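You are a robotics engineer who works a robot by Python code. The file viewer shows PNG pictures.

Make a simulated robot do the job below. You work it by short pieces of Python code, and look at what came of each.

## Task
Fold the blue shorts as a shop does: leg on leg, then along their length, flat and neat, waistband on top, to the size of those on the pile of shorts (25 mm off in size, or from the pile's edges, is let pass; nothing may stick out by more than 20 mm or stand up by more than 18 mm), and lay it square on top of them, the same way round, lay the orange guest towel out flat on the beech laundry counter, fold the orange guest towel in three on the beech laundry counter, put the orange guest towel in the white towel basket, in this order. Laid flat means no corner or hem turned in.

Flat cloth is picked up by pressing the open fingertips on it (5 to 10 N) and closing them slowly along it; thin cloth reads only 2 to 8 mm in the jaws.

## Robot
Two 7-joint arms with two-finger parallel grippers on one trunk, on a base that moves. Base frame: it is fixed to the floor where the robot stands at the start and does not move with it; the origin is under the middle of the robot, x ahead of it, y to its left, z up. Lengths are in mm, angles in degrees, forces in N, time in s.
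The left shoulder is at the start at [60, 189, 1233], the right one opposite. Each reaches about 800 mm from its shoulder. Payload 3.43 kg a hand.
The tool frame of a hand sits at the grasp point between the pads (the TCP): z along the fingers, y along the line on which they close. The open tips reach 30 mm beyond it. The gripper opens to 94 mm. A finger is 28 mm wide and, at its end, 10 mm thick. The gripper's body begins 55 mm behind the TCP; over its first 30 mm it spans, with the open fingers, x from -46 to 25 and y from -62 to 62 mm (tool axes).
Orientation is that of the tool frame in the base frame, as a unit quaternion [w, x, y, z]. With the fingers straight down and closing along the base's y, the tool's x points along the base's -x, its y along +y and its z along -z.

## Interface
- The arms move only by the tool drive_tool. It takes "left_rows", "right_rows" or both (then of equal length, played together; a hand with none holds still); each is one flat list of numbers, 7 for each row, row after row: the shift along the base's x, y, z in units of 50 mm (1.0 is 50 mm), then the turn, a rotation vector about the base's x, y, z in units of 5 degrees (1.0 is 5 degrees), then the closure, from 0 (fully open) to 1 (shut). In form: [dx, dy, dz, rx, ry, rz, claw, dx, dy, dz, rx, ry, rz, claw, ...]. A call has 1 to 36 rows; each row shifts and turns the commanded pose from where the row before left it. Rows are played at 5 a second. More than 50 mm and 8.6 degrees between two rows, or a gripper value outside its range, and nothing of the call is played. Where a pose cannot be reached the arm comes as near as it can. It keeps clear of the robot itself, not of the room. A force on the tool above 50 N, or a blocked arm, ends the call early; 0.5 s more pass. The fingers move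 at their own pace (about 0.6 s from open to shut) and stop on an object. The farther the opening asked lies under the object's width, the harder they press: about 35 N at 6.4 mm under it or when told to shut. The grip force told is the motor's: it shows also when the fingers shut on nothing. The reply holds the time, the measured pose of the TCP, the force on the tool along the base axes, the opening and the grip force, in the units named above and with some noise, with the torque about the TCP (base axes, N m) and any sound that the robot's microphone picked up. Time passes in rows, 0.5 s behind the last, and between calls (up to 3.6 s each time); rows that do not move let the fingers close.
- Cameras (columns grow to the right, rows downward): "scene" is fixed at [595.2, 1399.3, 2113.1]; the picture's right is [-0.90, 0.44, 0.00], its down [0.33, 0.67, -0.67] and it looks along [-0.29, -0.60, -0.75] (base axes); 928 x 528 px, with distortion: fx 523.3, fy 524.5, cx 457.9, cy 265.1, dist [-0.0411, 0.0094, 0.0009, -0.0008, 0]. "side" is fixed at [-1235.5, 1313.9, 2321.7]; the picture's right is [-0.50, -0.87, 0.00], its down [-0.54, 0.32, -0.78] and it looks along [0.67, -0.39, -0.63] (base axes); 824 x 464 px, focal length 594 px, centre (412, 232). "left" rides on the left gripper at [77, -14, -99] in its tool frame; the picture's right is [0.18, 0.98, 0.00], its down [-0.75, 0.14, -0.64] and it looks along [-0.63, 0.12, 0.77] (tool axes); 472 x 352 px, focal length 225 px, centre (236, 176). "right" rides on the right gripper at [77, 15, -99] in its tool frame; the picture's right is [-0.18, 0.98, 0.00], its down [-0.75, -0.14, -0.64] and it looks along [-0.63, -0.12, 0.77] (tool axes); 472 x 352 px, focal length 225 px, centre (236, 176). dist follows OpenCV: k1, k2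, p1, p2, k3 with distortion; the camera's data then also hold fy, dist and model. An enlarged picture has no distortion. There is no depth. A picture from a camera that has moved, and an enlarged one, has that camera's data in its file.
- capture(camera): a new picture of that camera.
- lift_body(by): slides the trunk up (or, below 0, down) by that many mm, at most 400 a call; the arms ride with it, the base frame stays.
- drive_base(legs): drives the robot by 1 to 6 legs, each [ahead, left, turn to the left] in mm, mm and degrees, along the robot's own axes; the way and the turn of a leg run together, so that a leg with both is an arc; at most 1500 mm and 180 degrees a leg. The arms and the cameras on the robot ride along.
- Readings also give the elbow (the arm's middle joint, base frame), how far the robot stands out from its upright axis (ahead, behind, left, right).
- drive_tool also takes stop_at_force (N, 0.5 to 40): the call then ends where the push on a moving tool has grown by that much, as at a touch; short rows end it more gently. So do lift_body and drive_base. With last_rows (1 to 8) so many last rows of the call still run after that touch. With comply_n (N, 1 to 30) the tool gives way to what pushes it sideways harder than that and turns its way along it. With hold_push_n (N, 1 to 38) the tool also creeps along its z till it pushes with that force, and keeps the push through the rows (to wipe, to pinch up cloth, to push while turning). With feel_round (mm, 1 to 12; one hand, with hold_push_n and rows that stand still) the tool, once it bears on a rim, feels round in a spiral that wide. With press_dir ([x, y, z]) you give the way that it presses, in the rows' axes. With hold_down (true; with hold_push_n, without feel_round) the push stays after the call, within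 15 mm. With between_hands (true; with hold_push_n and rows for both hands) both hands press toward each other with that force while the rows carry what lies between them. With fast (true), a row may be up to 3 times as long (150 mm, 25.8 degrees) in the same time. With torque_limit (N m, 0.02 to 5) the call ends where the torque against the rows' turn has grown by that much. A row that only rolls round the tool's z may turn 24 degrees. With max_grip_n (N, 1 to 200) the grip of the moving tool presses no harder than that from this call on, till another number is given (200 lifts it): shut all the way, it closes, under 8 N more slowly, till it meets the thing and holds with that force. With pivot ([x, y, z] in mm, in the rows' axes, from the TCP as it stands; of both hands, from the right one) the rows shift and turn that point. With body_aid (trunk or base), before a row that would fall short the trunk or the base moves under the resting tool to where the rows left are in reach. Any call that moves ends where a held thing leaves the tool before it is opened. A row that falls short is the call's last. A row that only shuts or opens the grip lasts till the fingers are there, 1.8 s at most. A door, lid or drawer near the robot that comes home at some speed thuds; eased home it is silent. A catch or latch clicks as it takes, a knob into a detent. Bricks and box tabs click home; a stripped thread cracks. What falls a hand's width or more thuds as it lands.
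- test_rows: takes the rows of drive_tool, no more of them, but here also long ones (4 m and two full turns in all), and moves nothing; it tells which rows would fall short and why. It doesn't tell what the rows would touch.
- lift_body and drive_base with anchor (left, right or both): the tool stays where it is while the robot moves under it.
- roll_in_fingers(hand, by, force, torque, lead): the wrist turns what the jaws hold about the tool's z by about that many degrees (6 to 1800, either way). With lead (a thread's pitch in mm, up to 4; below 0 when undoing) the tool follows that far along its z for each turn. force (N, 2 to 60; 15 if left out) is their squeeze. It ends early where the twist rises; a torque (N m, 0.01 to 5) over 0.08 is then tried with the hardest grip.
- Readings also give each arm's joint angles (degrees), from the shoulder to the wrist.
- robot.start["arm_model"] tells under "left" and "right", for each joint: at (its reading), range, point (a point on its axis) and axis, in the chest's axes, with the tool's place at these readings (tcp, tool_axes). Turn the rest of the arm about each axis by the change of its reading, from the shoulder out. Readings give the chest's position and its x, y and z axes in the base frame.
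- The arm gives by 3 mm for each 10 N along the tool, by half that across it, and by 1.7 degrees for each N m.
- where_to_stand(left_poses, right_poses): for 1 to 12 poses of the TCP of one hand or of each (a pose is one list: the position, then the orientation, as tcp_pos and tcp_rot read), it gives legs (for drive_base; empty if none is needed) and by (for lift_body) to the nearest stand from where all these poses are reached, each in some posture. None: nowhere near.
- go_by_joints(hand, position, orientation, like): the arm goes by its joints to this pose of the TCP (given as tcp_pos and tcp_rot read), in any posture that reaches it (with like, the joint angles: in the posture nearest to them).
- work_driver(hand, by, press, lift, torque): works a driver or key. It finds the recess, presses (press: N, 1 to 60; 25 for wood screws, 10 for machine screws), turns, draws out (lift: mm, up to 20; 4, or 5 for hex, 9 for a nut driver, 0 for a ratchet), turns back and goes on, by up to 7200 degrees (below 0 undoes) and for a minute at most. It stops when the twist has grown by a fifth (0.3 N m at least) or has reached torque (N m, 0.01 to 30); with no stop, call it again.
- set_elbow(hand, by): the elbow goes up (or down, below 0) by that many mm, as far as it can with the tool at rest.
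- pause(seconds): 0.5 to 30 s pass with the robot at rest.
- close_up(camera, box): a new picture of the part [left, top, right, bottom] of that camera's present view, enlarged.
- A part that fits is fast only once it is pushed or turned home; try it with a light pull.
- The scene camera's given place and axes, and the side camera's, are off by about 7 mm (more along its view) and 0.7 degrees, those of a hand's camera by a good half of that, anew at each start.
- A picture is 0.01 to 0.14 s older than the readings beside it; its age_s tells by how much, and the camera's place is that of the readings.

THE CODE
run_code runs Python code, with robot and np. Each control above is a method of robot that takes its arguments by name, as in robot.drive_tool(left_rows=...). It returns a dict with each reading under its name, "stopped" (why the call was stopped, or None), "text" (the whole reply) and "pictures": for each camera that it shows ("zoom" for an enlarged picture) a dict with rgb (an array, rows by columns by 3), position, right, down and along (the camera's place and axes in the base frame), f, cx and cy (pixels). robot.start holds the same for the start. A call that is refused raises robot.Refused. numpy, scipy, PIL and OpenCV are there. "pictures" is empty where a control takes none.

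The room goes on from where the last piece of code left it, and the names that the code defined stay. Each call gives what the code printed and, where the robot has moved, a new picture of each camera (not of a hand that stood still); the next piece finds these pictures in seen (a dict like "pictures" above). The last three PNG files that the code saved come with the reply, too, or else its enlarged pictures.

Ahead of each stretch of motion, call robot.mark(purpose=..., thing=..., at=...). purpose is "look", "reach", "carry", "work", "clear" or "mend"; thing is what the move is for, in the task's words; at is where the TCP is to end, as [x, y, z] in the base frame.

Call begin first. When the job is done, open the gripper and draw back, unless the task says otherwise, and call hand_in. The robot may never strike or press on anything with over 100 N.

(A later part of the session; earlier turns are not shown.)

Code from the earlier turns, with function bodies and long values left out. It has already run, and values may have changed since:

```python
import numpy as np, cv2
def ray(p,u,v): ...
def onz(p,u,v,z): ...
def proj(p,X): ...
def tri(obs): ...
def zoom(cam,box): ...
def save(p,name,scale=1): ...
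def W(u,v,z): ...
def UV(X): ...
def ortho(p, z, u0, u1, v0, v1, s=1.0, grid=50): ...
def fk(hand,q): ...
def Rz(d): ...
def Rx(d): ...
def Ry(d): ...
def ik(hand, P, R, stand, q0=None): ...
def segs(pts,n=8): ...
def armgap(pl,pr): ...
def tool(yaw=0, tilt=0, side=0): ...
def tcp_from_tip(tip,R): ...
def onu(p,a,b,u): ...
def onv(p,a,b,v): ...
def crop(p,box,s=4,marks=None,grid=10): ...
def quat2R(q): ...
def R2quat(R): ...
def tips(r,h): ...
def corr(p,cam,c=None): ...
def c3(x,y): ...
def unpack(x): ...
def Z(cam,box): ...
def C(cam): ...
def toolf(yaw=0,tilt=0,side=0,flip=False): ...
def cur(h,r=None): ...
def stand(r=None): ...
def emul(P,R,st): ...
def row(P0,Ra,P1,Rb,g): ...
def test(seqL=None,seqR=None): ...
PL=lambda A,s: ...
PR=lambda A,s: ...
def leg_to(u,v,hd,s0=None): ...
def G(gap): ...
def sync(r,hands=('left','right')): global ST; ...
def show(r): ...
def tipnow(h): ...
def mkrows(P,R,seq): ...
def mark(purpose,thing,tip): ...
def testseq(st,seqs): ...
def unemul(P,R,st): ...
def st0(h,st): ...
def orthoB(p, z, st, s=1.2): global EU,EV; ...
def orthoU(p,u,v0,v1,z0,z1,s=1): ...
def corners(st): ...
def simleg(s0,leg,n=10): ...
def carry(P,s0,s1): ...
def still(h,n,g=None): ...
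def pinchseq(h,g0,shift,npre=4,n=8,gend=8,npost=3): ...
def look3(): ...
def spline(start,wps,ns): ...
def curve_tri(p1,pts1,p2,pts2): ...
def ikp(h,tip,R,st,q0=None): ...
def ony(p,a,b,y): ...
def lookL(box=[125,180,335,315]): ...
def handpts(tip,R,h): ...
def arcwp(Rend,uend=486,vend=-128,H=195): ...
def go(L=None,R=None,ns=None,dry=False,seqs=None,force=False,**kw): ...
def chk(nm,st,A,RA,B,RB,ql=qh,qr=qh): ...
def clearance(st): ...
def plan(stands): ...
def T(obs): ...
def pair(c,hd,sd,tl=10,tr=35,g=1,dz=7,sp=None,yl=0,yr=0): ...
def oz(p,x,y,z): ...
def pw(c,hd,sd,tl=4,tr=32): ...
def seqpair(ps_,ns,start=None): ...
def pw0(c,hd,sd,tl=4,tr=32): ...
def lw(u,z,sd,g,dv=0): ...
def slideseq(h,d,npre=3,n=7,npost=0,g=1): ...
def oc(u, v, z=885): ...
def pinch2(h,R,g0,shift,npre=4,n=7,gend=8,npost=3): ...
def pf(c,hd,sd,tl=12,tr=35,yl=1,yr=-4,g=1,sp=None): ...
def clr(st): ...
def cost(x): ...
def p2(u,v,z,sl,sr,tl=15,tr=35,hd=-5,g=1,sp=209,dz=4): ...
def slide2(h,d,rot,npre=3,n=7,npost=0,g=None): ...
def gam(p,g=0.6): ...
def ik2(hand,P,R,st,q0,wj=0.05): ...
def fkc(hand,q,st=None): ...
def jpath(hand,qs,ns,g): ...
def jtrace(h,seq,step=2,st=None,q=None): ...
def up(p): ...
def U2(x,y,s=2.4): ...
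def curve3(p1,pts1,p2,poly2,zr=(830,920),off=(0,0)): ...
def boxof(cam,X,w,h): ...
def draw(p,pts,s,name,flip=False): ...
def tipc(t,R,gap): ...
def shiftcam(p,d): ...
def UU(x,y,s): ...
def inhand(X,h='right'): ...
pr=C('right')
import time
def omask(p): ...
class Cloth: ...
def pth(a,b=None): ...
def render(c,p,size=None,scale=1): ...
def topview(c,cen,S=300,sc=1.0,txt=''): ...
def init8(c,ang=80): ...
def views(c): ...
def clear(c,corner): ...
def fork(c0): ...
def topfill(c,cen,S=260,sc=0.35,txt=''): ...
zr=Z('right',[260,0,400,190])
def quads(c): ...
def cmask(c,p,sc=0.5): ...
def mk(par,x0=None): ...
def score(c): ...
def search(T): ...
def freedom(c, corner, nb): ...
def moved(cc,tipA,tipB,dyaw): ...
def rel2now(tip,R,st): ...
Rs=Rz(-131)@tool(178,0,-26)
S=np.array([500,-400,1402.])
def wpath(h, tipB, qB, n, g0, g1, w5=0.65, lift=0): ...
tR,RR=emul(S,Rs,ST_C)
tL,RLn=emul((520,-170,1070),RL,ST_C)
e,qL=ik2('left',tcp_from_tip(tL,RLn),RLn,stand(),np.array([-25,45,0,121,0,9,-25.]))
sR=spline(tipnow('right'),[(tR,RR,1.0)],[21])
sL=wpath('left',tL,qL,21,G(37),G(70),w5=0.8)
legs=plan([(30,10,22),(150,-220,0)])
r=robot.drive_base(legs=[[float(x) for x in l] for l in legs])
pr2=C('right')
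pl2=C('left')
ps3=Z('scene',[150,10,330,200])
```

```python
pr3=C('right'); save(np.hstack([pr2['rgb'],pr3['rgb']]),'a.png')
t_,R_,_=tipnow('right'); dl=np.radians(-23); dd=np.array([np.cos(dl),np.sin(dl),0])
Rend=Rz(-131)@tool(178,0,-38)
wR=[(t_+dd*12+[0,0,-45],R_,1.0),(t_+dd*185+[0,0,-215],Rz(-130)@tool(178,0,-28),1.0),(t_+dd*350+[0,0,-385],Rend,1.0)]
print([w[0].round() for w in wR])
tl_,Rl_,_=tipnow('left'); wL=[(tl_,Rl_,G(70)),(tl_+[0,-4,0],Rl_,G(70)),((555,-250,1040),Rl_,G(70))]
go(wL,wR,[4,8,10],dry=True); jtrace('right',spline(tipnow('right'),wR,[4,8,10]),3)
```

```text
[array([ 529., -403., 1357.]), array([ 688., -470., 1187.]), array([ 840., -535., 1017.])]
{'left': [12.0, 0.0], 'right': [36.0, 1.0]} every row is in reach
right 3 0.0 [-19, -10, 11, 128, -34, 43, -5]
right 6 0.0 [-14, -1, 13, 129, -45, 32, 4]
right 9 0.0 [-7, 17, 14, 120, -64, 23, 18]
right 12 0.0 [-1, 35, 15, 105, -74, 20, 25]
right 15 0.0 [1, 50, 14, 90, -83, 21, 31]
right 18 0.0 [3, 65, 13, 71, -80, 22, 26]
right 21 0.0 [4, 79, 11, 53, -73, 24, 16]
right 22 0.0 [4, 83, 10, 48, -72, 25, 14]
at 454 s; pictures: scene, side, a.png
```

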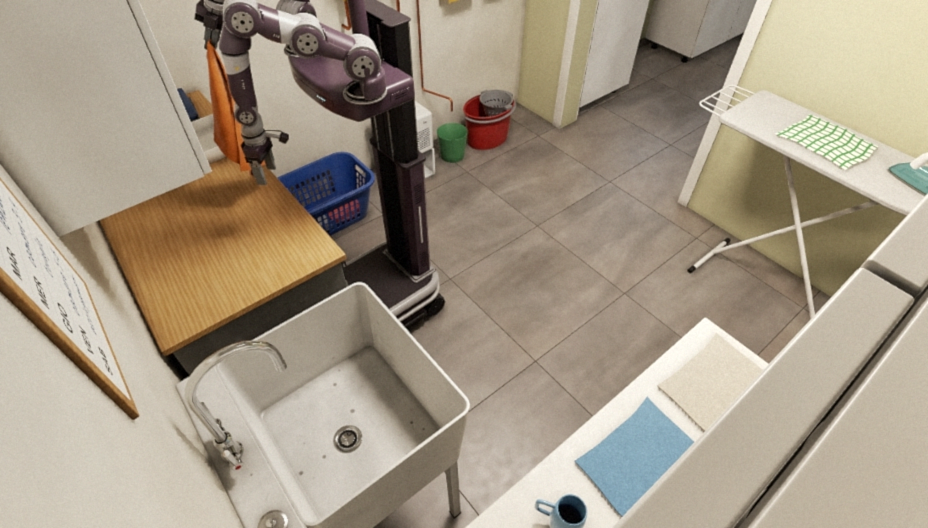

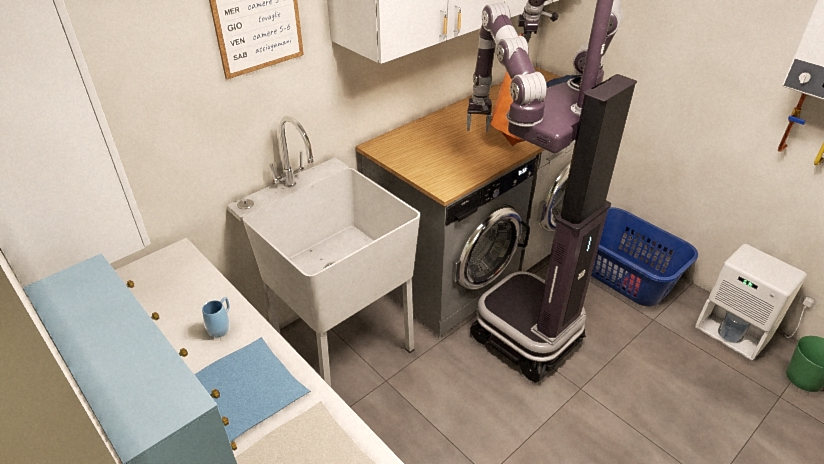

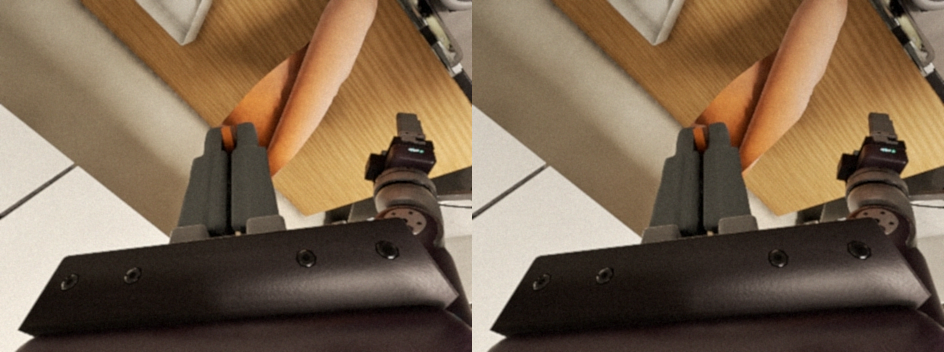

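```python
zr2=Z('right',[260,0,400,190]); save(np.hstack([zr['rgb'],zr2['rgb']]),'a.png',1.5)
ps3=Z('scene',[195,60,285,190]); save(ps3,'s.png'); pd4=Z('side',[470,60,550,155]); save(pd4,'d.png')
```

```text
at 459 s; pictures: a.png, s.png, d.png
```

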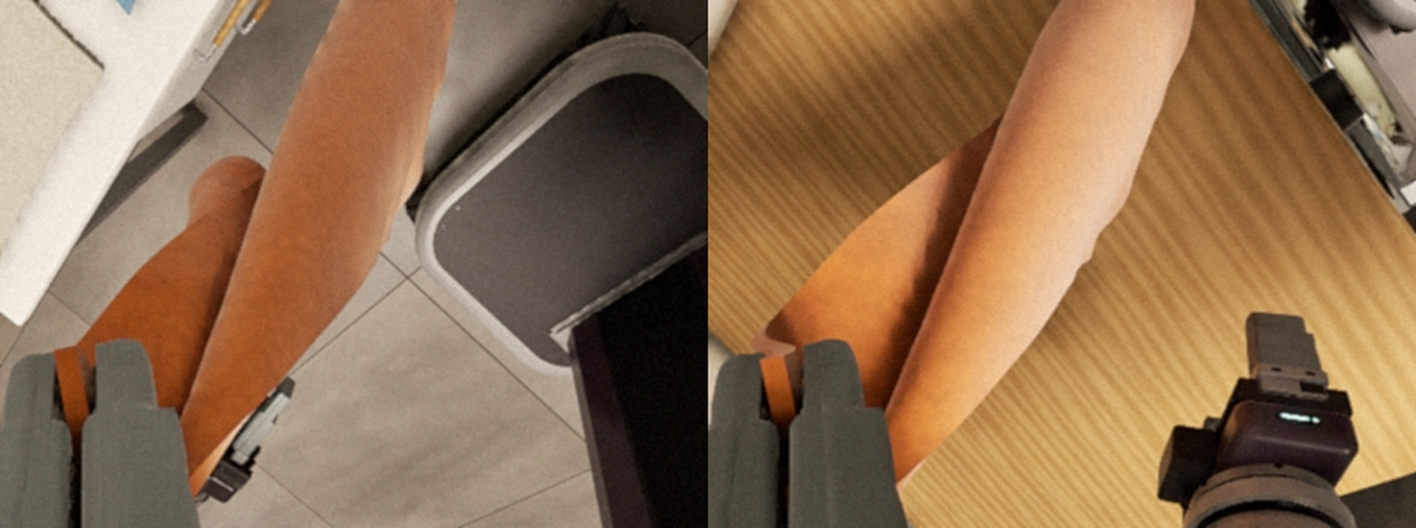

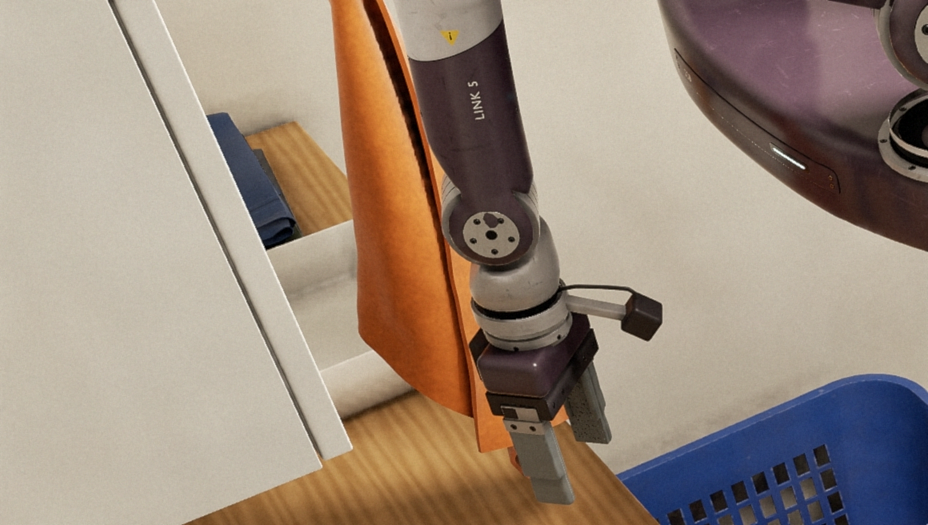

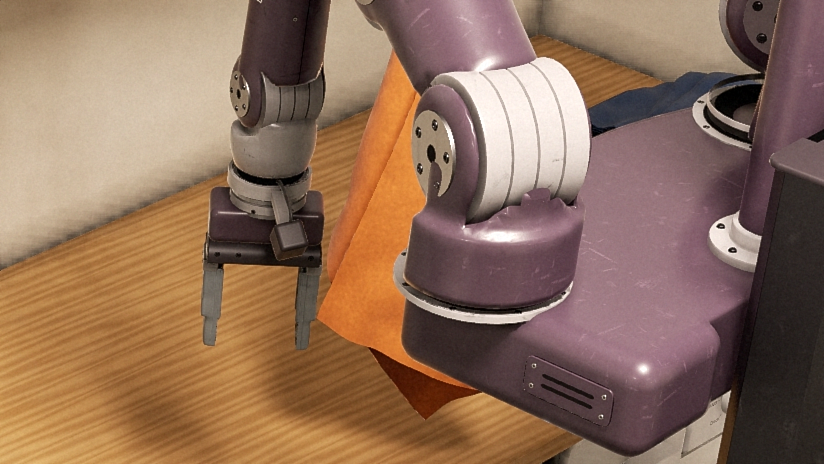

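```python
print('C',T([(ps3,480,452),(pd4,317,318)]))
print('B',T([(ps3,520,476),(pd4,427,419)]))
ps4=Z('scene',[222,135,272,185]); save(ps4,'s.png'); 
pd5=Z('side',[485,95,535,150]); save(pd5,'d.png')
zl2=Z('left',[0,110,200,300]); save(zl2,'a.png',1.5)
```

```text
C (array([ 571.8, -293.7, 1028.3]), [0.6, 0.6])
B (array([ 521.4, -412.9,  900.4]), [2.2, 2.2])
at 464 s; pictures: s.png, d.png, a.png
```

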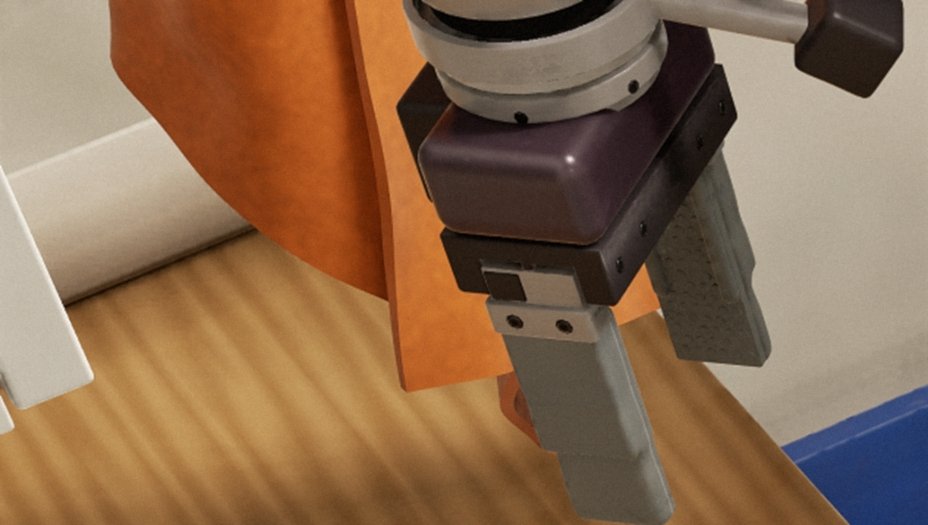

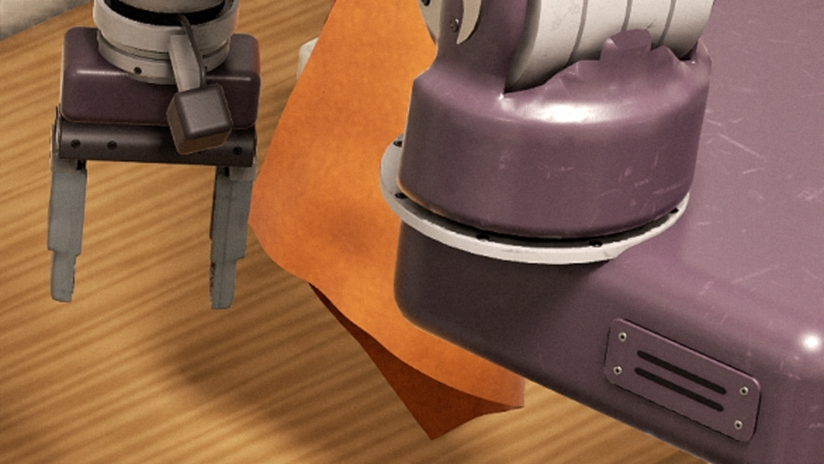

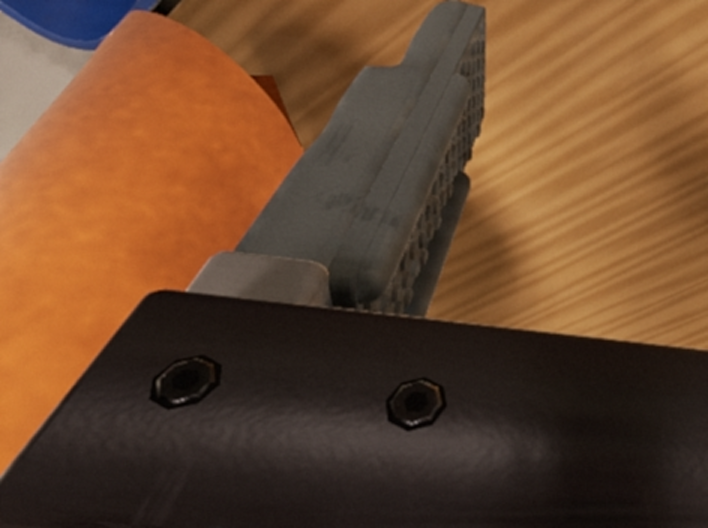

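```python
ims=[]
for k in range(6):
    p=Z('scene',[222,135,272,185]); ims.append(p['rgb'][::2,200:728:2])
    time.sleep(0.2)
save(np.hstack(ims),'s.png')
```

```text
at 468 s; pictures: s.png
```

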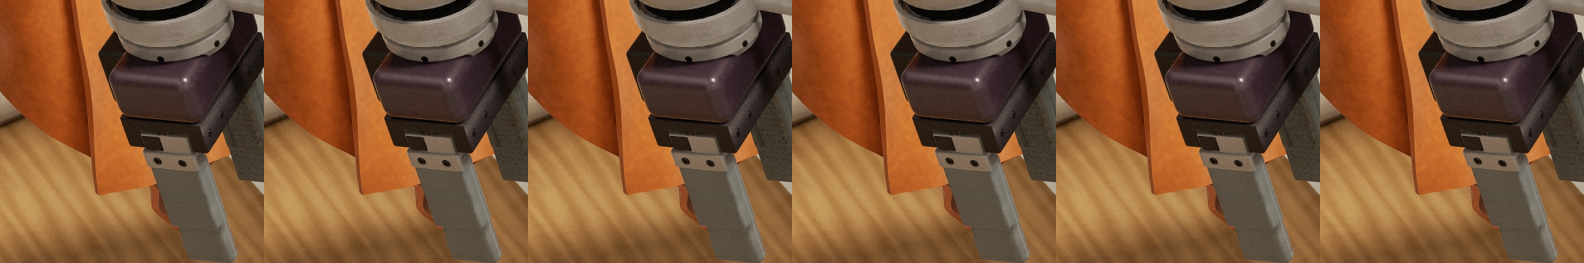

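```python
t_,R_,_=tipnow('right'); dl=np.radians(-11); dd=np.array([np.cos(dl),np.sin(dl),0])
Rend=Rz(-126)@tool(178,0,-38)
wR=[(t_+dd*14+[0,0,-35],R_,1.0),(t_+dd*180+[0,0,-205],Rz(-129)@tool(178,0,-28),1.0),(t_+dd*335+[0,0,-375],Rend,1.0)]
print([w[0].round() for w in wR]); jtrace('right',spline(tipnow('right'),wR,[3,8,10]),3)
mark('carry','orange guest towel',tcp_from_tip(wR[-1][0],Rend))
r=go(None,wR,[3,8,10])
```

```text
[array([ 532., -401., 1367.]), array([ 695., -432., 1197.]), array([ 847., -462., 1027.])]
right 3 0.0 [-18, -9, 11, 128, -35, 42, -4]
right 6 0.0 [-14, 5, 13, 125, -47, 31, 6]
right 9 0.0 [-9, 23, 14, 112, -61, 24, 17]
right 12 0.0 [-6, 39, 14, 99, -70, 23, 23]
right 15 0.0 [-5, 54, 13, 83, -76, 23, 27]
right 18 0.0 [-4, 69, 12, 65, -74, 24, 21]
right 21 0.0 [-3, 81, 10, 50, -71, 26, 16]
right rows 21 max step 35 mm 1.0 deg
t 473.5 stopped: None stand [ 159.  -228.6    1.6 1406.8]
  left tip [ 531.5 -166.8 1069.5] z [0.01, -0.0, -1.0] y [0.73, 0.69, 0.0] gap 68.2 F [-0.6  0.6  0.6] q [-24.0, 56.0, -5.0, 123.0, -0.0, 6.0, -24.0]
  right tip [ 847.8 -460.1 1027.1] z [0.49, -0.38, -0.79] y [-0.62, 0.48, -0.62] gap 7.0 F [-0.8  0.1 -2.4] q [-3.0, 78.0, 14.0, 50.0, -72.0, 26.0, 16.0]
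   right joints allow a turn about the tool's z of: [180.0, -190.0] | stops so far: 1
at 474 s; pictures: scene, right, side
```

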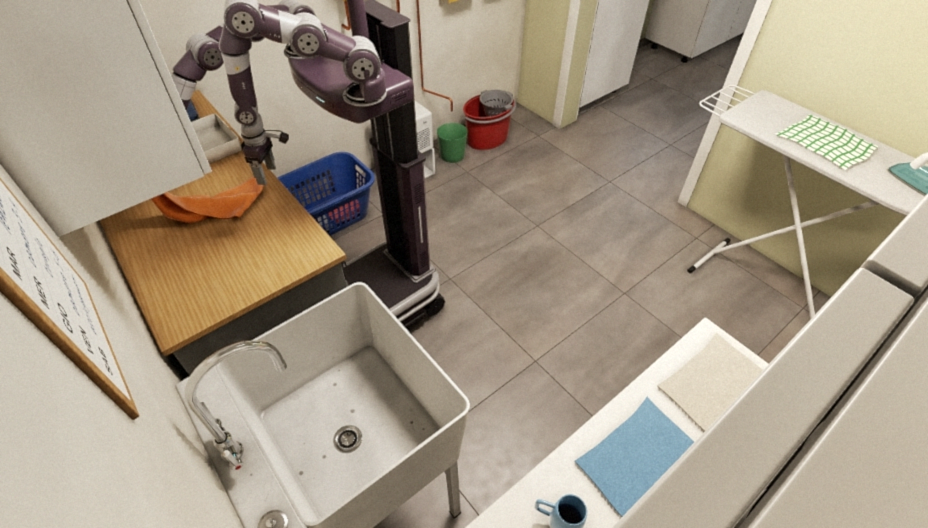

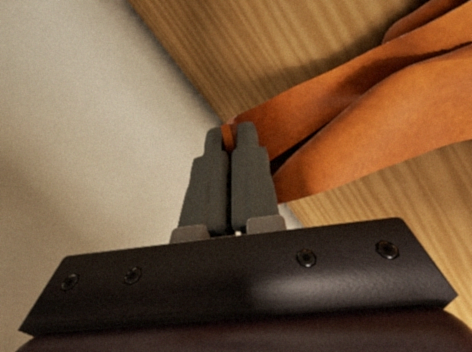

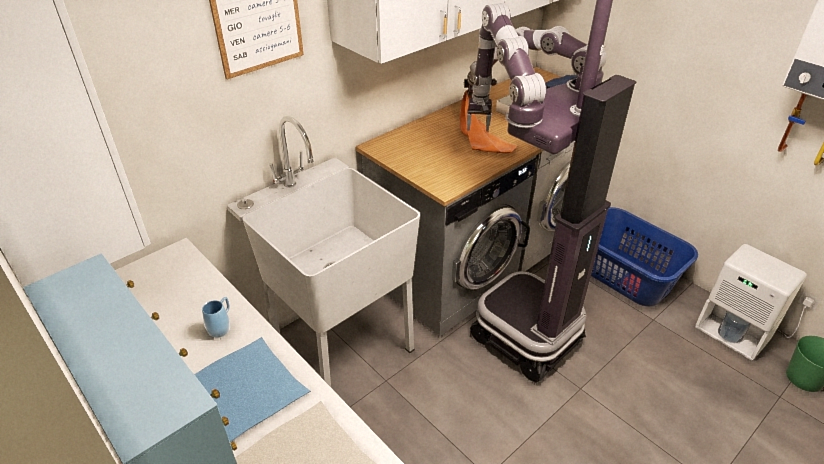

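```python
pl=C('left'); save(up(pl),'a.png',2)
ps4=Z('scene',[145,160,275,235]); save(ps4,'s.png',1.3); pd5=Z('side',[445,85,535,165]); save(pd5,'d.png',1.3)
```

```text
at 475 s; pictures: a.png, s.png, d.png
```

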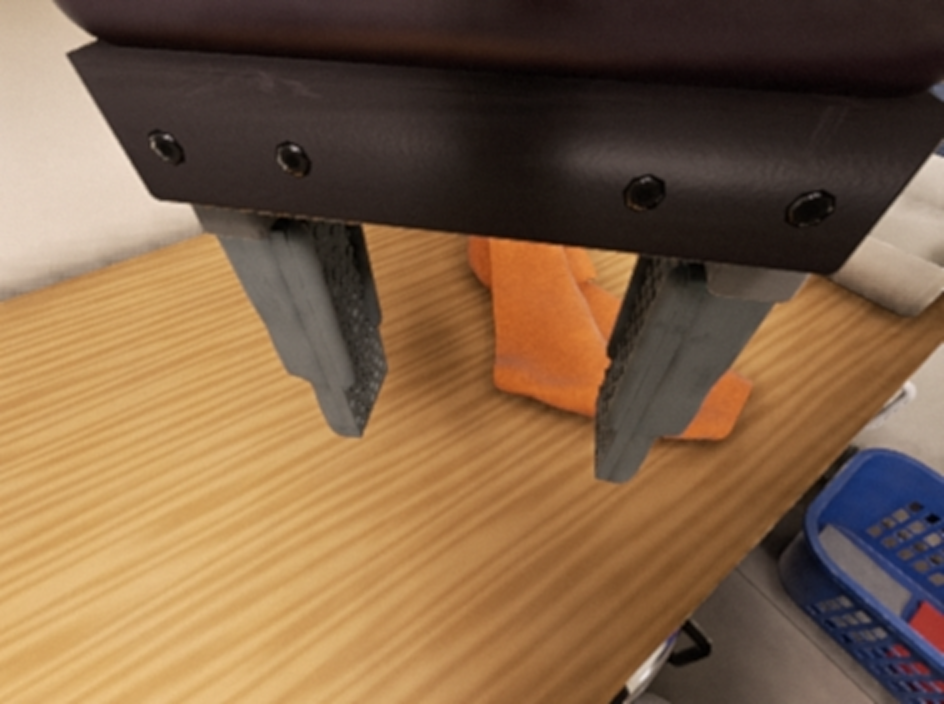

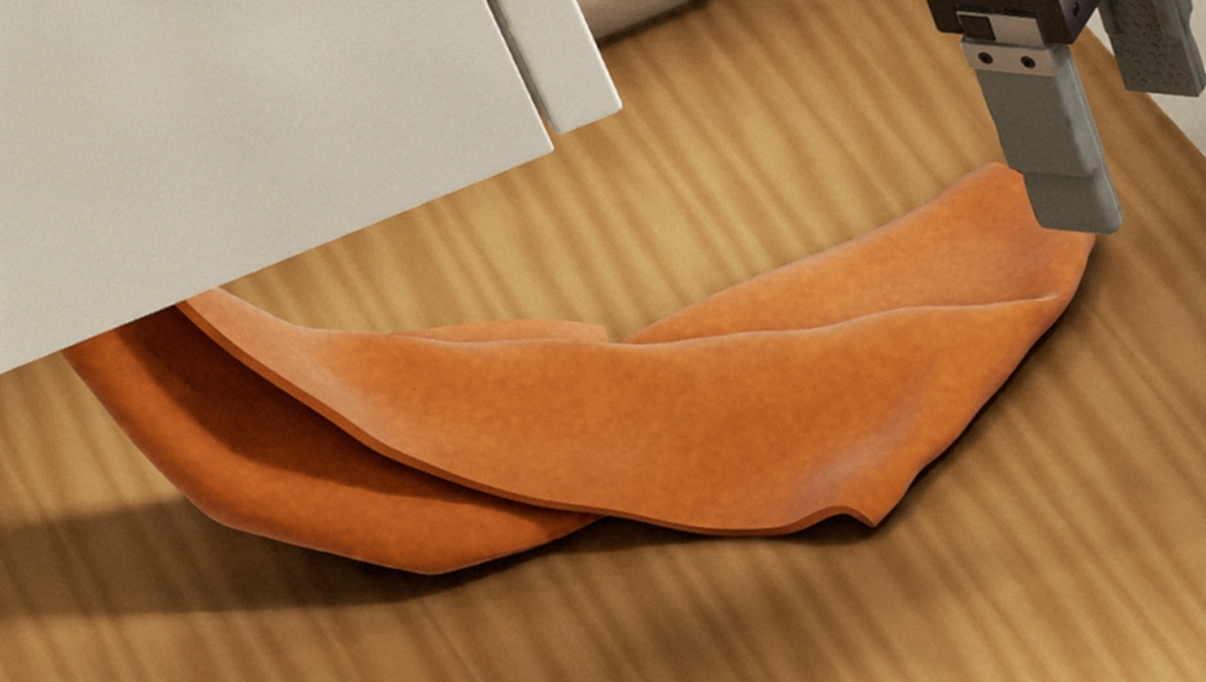

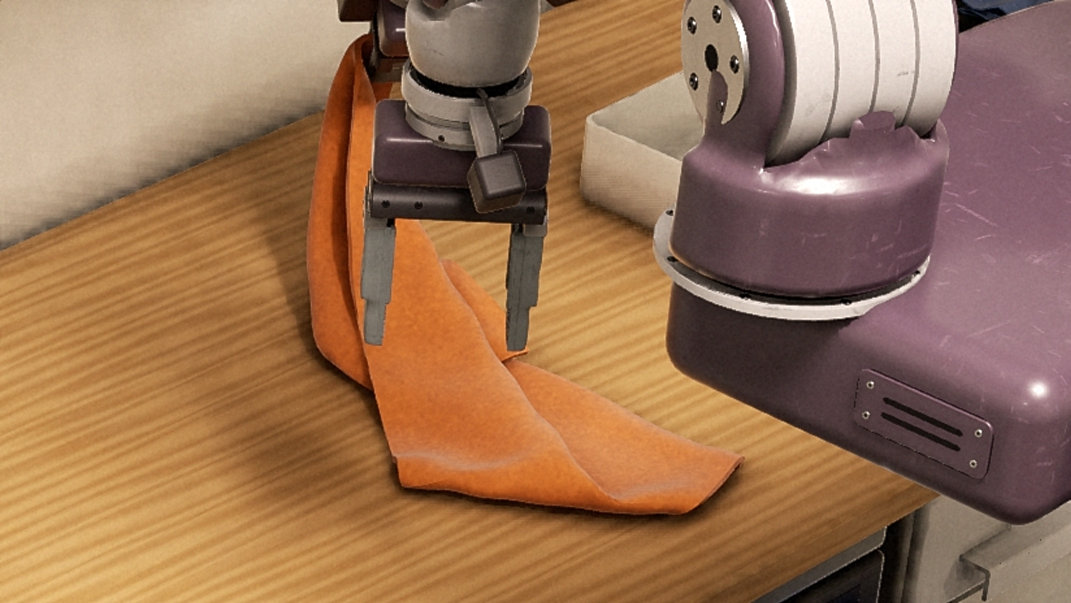

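```python
zl=Z('left',[130,110,270,215]); save(up(zl),'a.png',2)
ps5=Z('scene',[215,190,260,225]); save(ps5,'s.png',1.2)
o1=ortho(ps4,879,440,900,-520,-220,1.6); o2=ortho(pd5,879,440,900,-520,-220,1.6); o3=ortho(pl,879,440,900,-520,-220,1.6)
save(np.hstack([o1,o2,o3]),'o.png')
print('C',T([(ps4,873/1.3,523/1.3),(pd5,402/1.3,485/1.3)]), 'wr',T([(ps4,840/1.3,508/1.3),(pd5,393/1.3,458/1.3)]))
```

```text
C (array([ 644.3, -268.5,  881.5]), [0.0, 0.0]) wr (array([ 653.4, -268. ,  896. ]), [0.8, 0.8])
at 475 s; pictures: a.png, s.png, o.png
```

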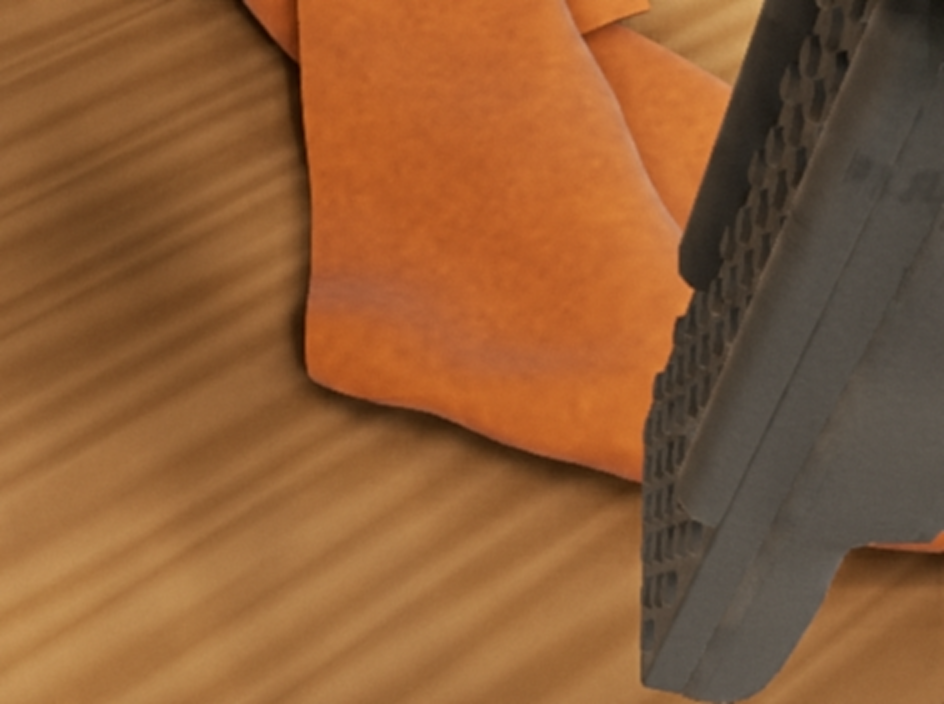

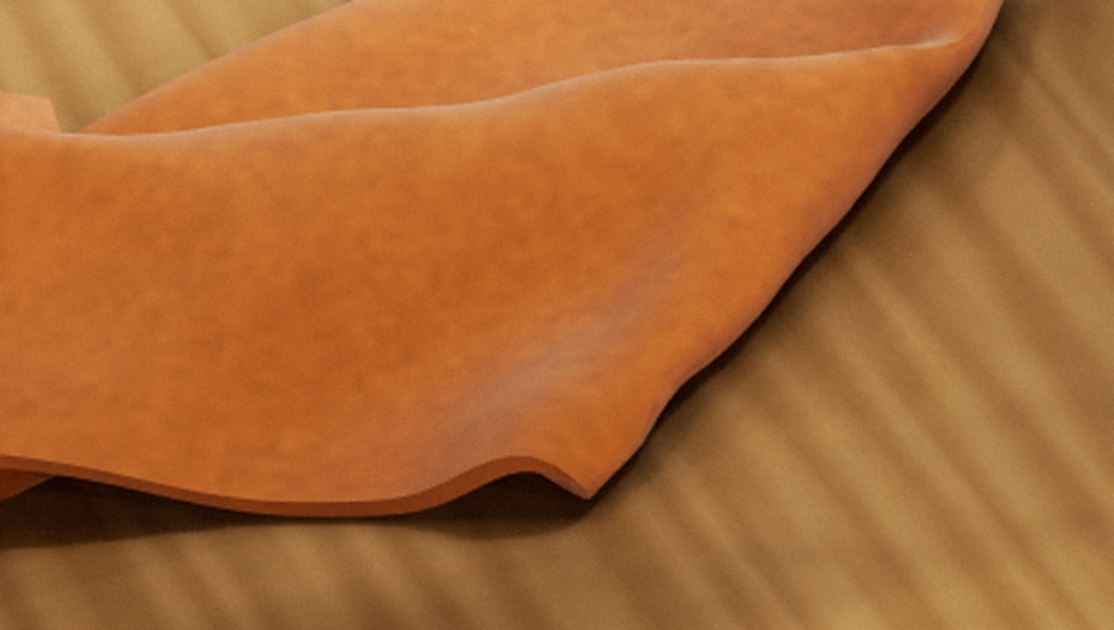

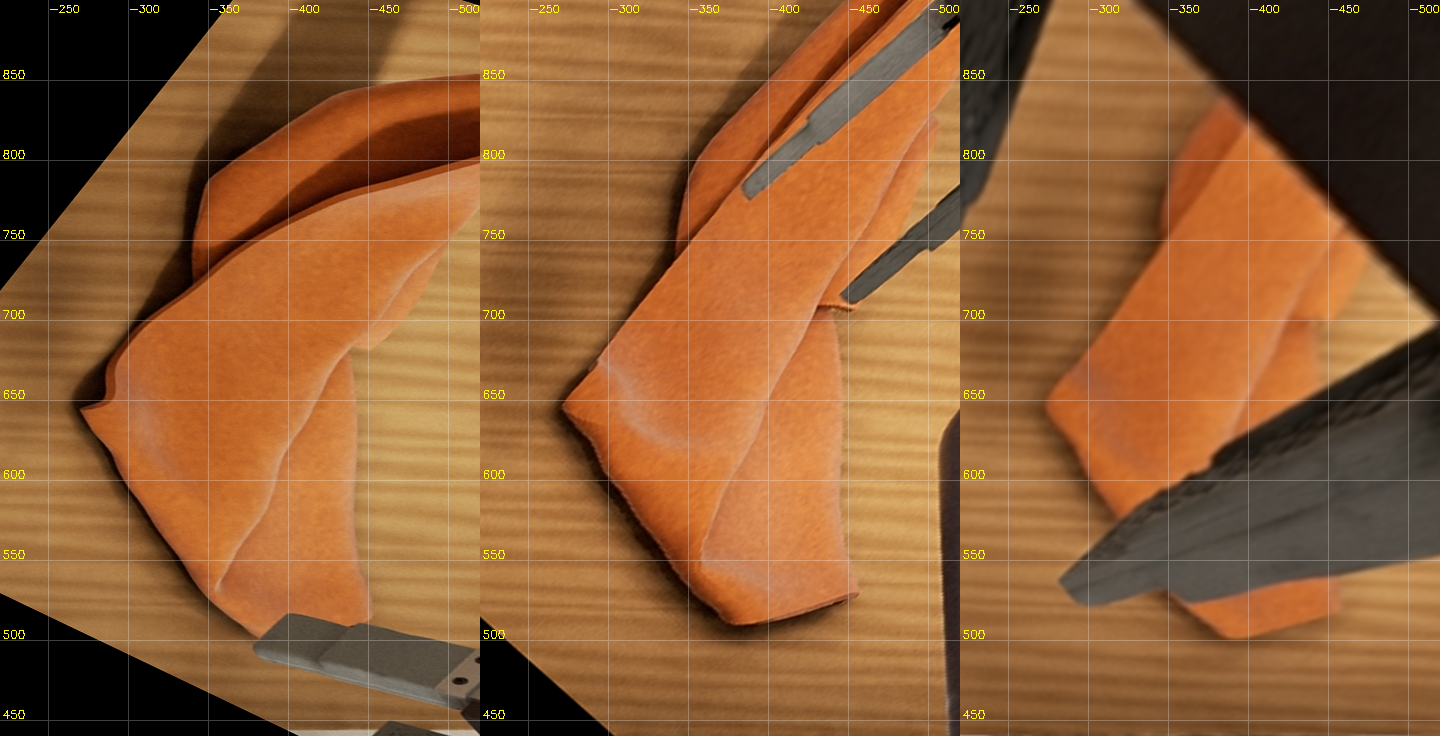

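```python
s0=stand(); Cc=np.array([647,-273,875.]); eh=np.array([np.cos(np.radians(-40)),np.sin(np.radians(-40)),0]); ec=np.array([-eh[1],eh[0],0])
PIN=Cc+35*eh-16*ec; print(PIN)
for tz in (1407,1290,1250):
    st=s0[:3]+(tz,); print('trunk',tz)
    for nm,h,tip,R,q0 in (('pinch','left',PIN,tool(-40),[-30,90,0,60,0,30,-10]),
        ('hangL','left',(470,-30,1235),Rz(-90)@tool(0,0,22),[0,10,0,120,0,30,-90]),('hangR','right',(470,-420,1235),Rz(-90)@tool(180,0,-22),[0,10,0,120,0,30,-90]),
        ('endL','left',(815,-30,880),Rz(-90)@tool(0,0,12),[0,80,0,60,0,30,-90]),('endR','right',(815,-420,880),Rz(-90)@tool(180,0,-12),[0,80,0,60,0,30,-90])):
        e,q=ik2(h,tcp_from_tip(tip,R),R,st,np.array(q0,float)); print('  ',nm,round(e,1),q.round().astype(int).tolist(),np.round(R[:,2],2).tolist(),np.round(R[:,0],2).tolist())
```

```text
[ 663.5 -307.8  875. ]
trunk 1407
   pinch 7.4 [-33, 119, -12, 20, 0, 51, -9] [0.0, 0.0, -1.0] [-0.77, 0.64, 0.0]
   hangL 0.2 [1, -8, 27, 145, -9, -6, -84] [0.37, 0.0, -0.93] [-0.0, 1.0, 0.0]
   hangR 0.2 [3, -12, 31, 145, -7, -5, -84] [0.37, 0.0, -0.93] [0.0, -1.0, 0.0]
   endL 27.5 [-1, 119, -12, 20, 0, 37, -91] [0.21, 0.0, -0.98] [-0.0, 1.0, 0.0]
   endR 20.2 [2, 119, -12, 20, 0, 38, -91] [0.21, 0.0, -0.98] [0.0, -1.0, 0.0]
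trunk 1290
   pinch 0.0 [-33, 85, -1, 55, 0, 42, -9] [0.0, 0.0, -1.0] [-0.77, 0.64, 0.0]
   hangL 6.3 [1, -16, 2, 145, 2, 28, -94] [0.37, 0.0, -0.93] [-0.0, 1.0, 0.0]
   hangR 13.9 [3, -16, 1, 145, 1, 31, -93] [0.37, 0.0, -0.93] [0.0, -1.0, 0.0]
   endL 0.1 [-1, 93, -3, 37, 0, 41, -91] [0.21, 0.0, -0.98] [-0.0, 1.0, 0.0]
   endR 0.0 [2, 89, -2, 45, 0, 36, -91] [0.21, 0.0, -0.98] [0.0, -1.0, 0.0]
trunk 1250
   pinch 0.0 [-33, 78, -1, 61, 0, 42, -9] [0.0, 0.0, -1.0] [-0.77, 0.64, 0.0]
   hangL 2.3 [1, -16, -8, 145, 1, 38, -93] [0.37, 0.0, -0.93] [-0.0, 1.0, 0.0]
   hangR 9.6 [3, -16, -9, 145, 1, 40, -93] [0.37, 0.0, -0.93] [0.0, -1.0, 0.0]
   endL 0.0 [-1, 85, -2, 46, 0, 40, -91] [0.21, 0.0, -0.98] [-0.0, 1.0, 0.0]
   endR 0.0 [2, 82, -1, 52, 0, 36, -91] [0.21, 0.0, -0.98] [0.0, -1.0, 0.0]
at 475 s; pictures: none, as the robot has not moved
```

```python
mark('reach','orange guest towel',tcp_from_tip(PIN,tool(-40)))
r=robot.lift_body(by=-120,anchor='right'); sync(r); show(r)
zl=Z('left',[130,110,300,250]); save(up(zl),'a.png',2); pl=C('left')
save(ortho(pl,879,560,780,-420,-220,3,grid=20),'o.png')
```

```text
t 477.1 stopped: None stand [ 159.  -228.6    1.6 1288.9]
  left tip [ 531.4 -167.   950.2] z [0.01, -0.0, -1.0] y [0.73, 0.69, 0.0] gap 68.2 F [-0.6  0.6  0.7] q [-24.0, 55.0, -3.0, 122.0, -0.0, 6.0, -24.0]
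  right tip [ 847.7 -460.2 1027.8] z [0.49, -0.38, -0.79] y [-0.62, 0.48, -0.62] gap 7.0 F [-0.6  0.1 -2.2] q [-3.0, 60.0, 11.0, 66.0, -64.0, 28.0, 7.0]
   stops so far: 1
at 478 s; pictures: scene, left, side, a.png, o.png
```

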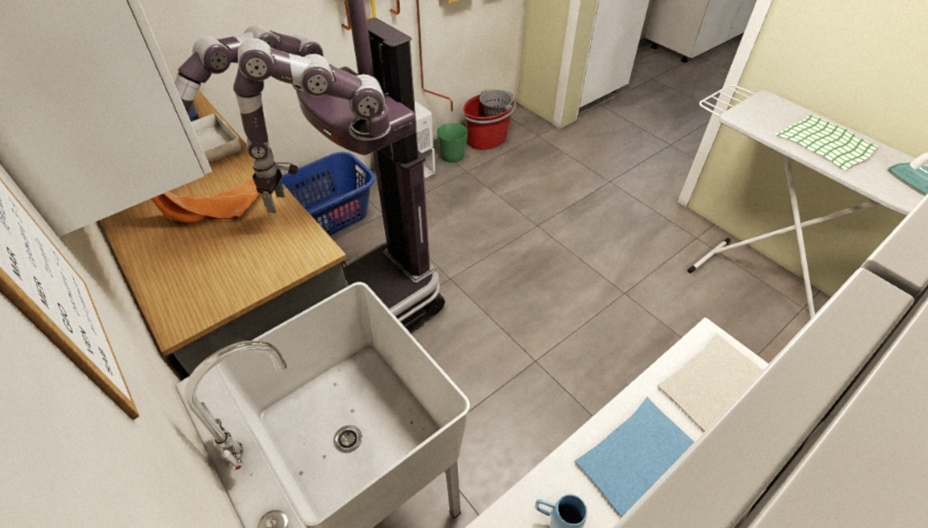

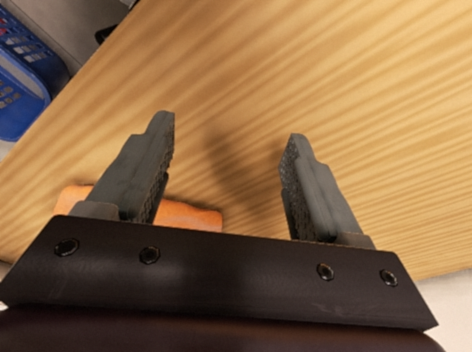

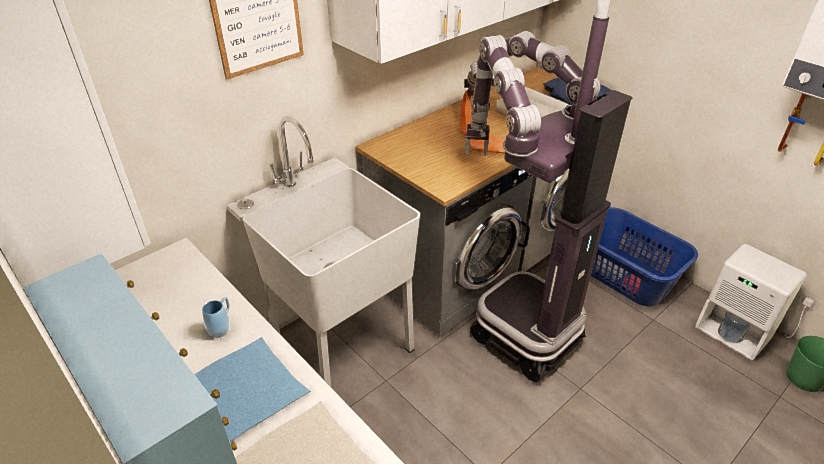

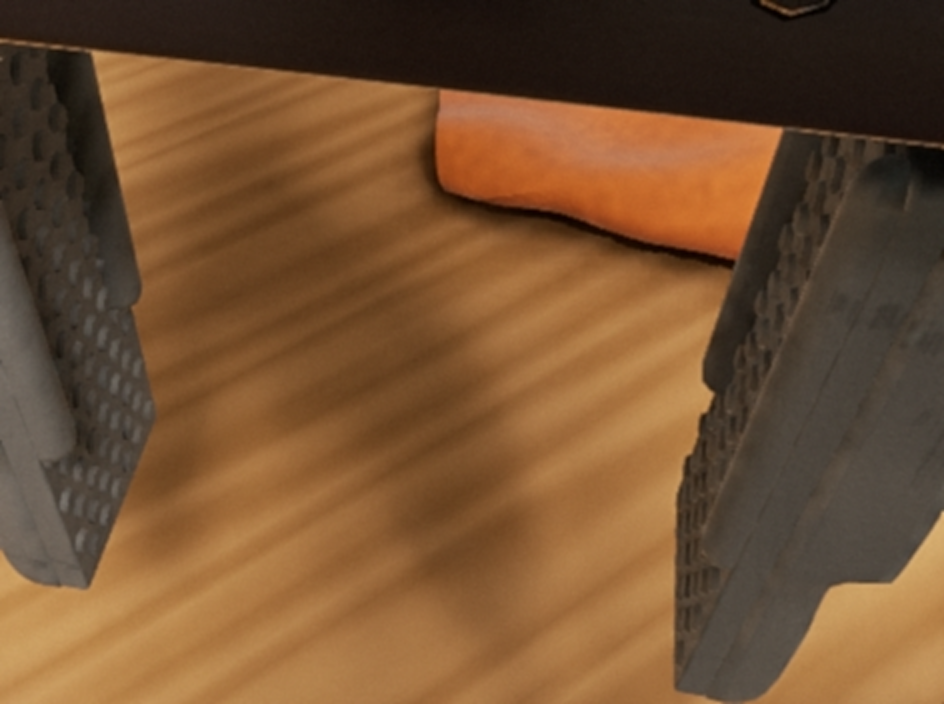

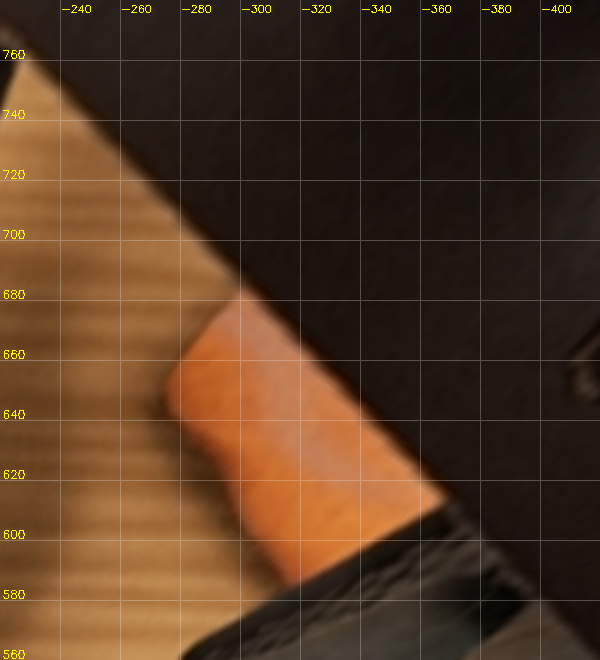

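```python
Cc=np.array([646,-275,875.]); PIN=Cc+37*eh-16*ec; Rp=tool(-40)
wL=[(PIN-18*eh+[0,0,48],Rp,G(52)),(PIN+[0,0,7],Rp,G(52))]
mark('reach','orange guest towel',tcp_from_tip(PIN,Rp))
r=go(wL,None,[7,4],stop_at_force=None) if False else go(wL,None,[7,4])
zl=Z('left',[130,60,340,240]); save(up(zl),'a.png',2)
```

```text
left rows 11 max step 33 mm 0.9 deg
t 481.3 stopped: None stand [ 159.  -228.6    1.6 1289. ]
  left tip [ 663.7 -311.1  882.8] z [-0.0, -0.0, -1.0] y [0.64, 0.76, -0.0] gap 51.5 F [-1.3  1.3  4.3] q [-33.0, 89.0, -13.0, 63.0, 0.0, 41.0, -9.0]
  right tip [ 847.3 -460.3 1027.3] z [0.49, -0.38, -0.79] y [-0.62, 0.48, -0.62] gap 7.0 F [-0.6 -0.1 -2.3] q [-3.0, 60.0, 11.0, 66.0, -64.0, 28.0, 7.0]
   left joints allow a turn about the tool's z of: [160.0, -180.0] | stops so far: 1
at 482 s; pictures: scene, left, side, a.png
```

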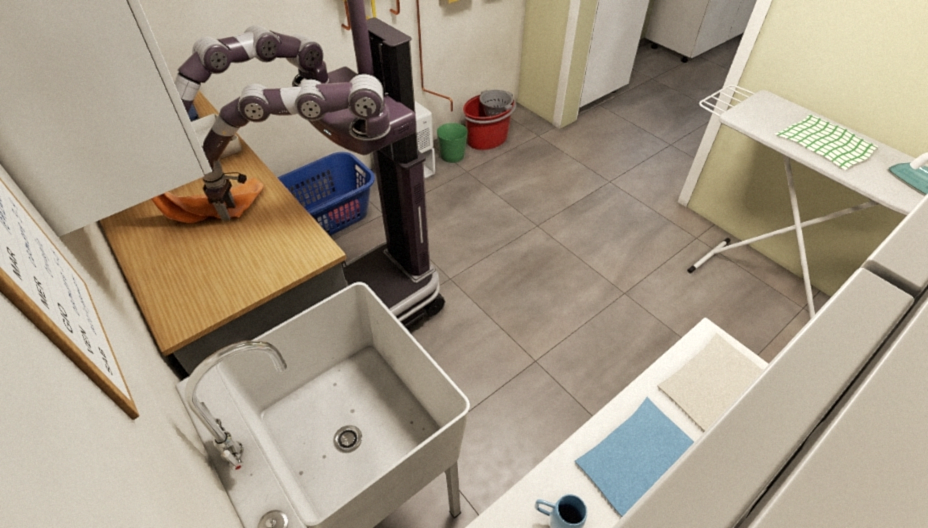

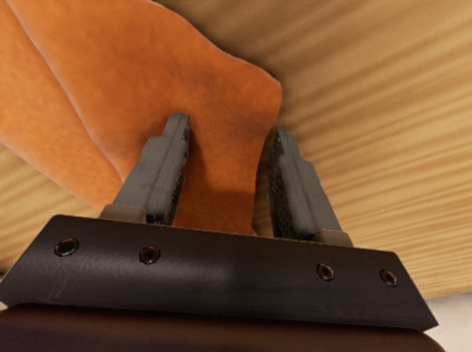

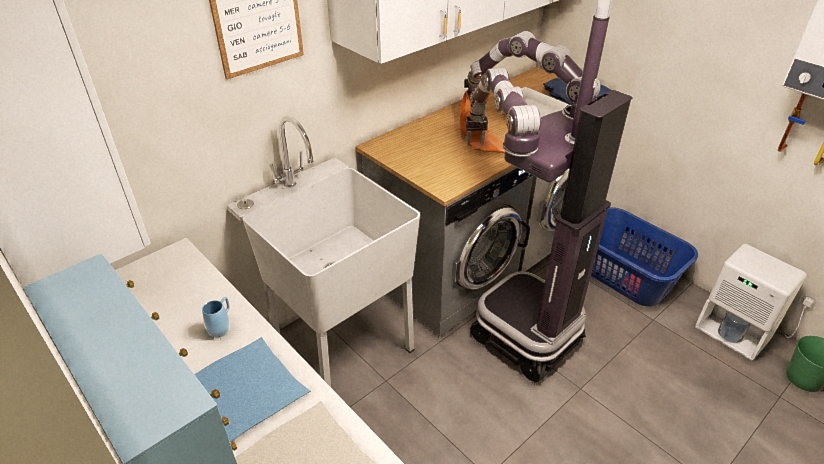

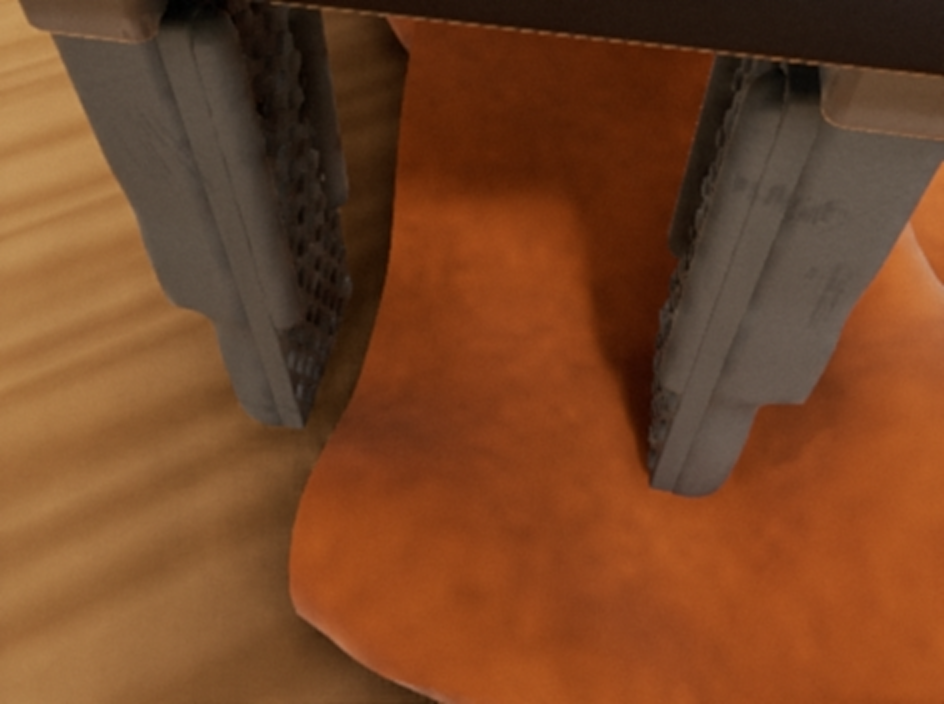

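```python
ps6=Z('scene',[195,190,255,230]); save(gam(ps6['rgb'],0.55),'s.png',1.3); save(gam(ps5['rgb'],0.45),'b.png',1.2)
pd6=Z('side',[460,125,510,160]); save(gam(pd6['rgb'],0.7),'d.png',1.3)
```

```text
at 485 s; pictures: s.png, b.png, d.png
```

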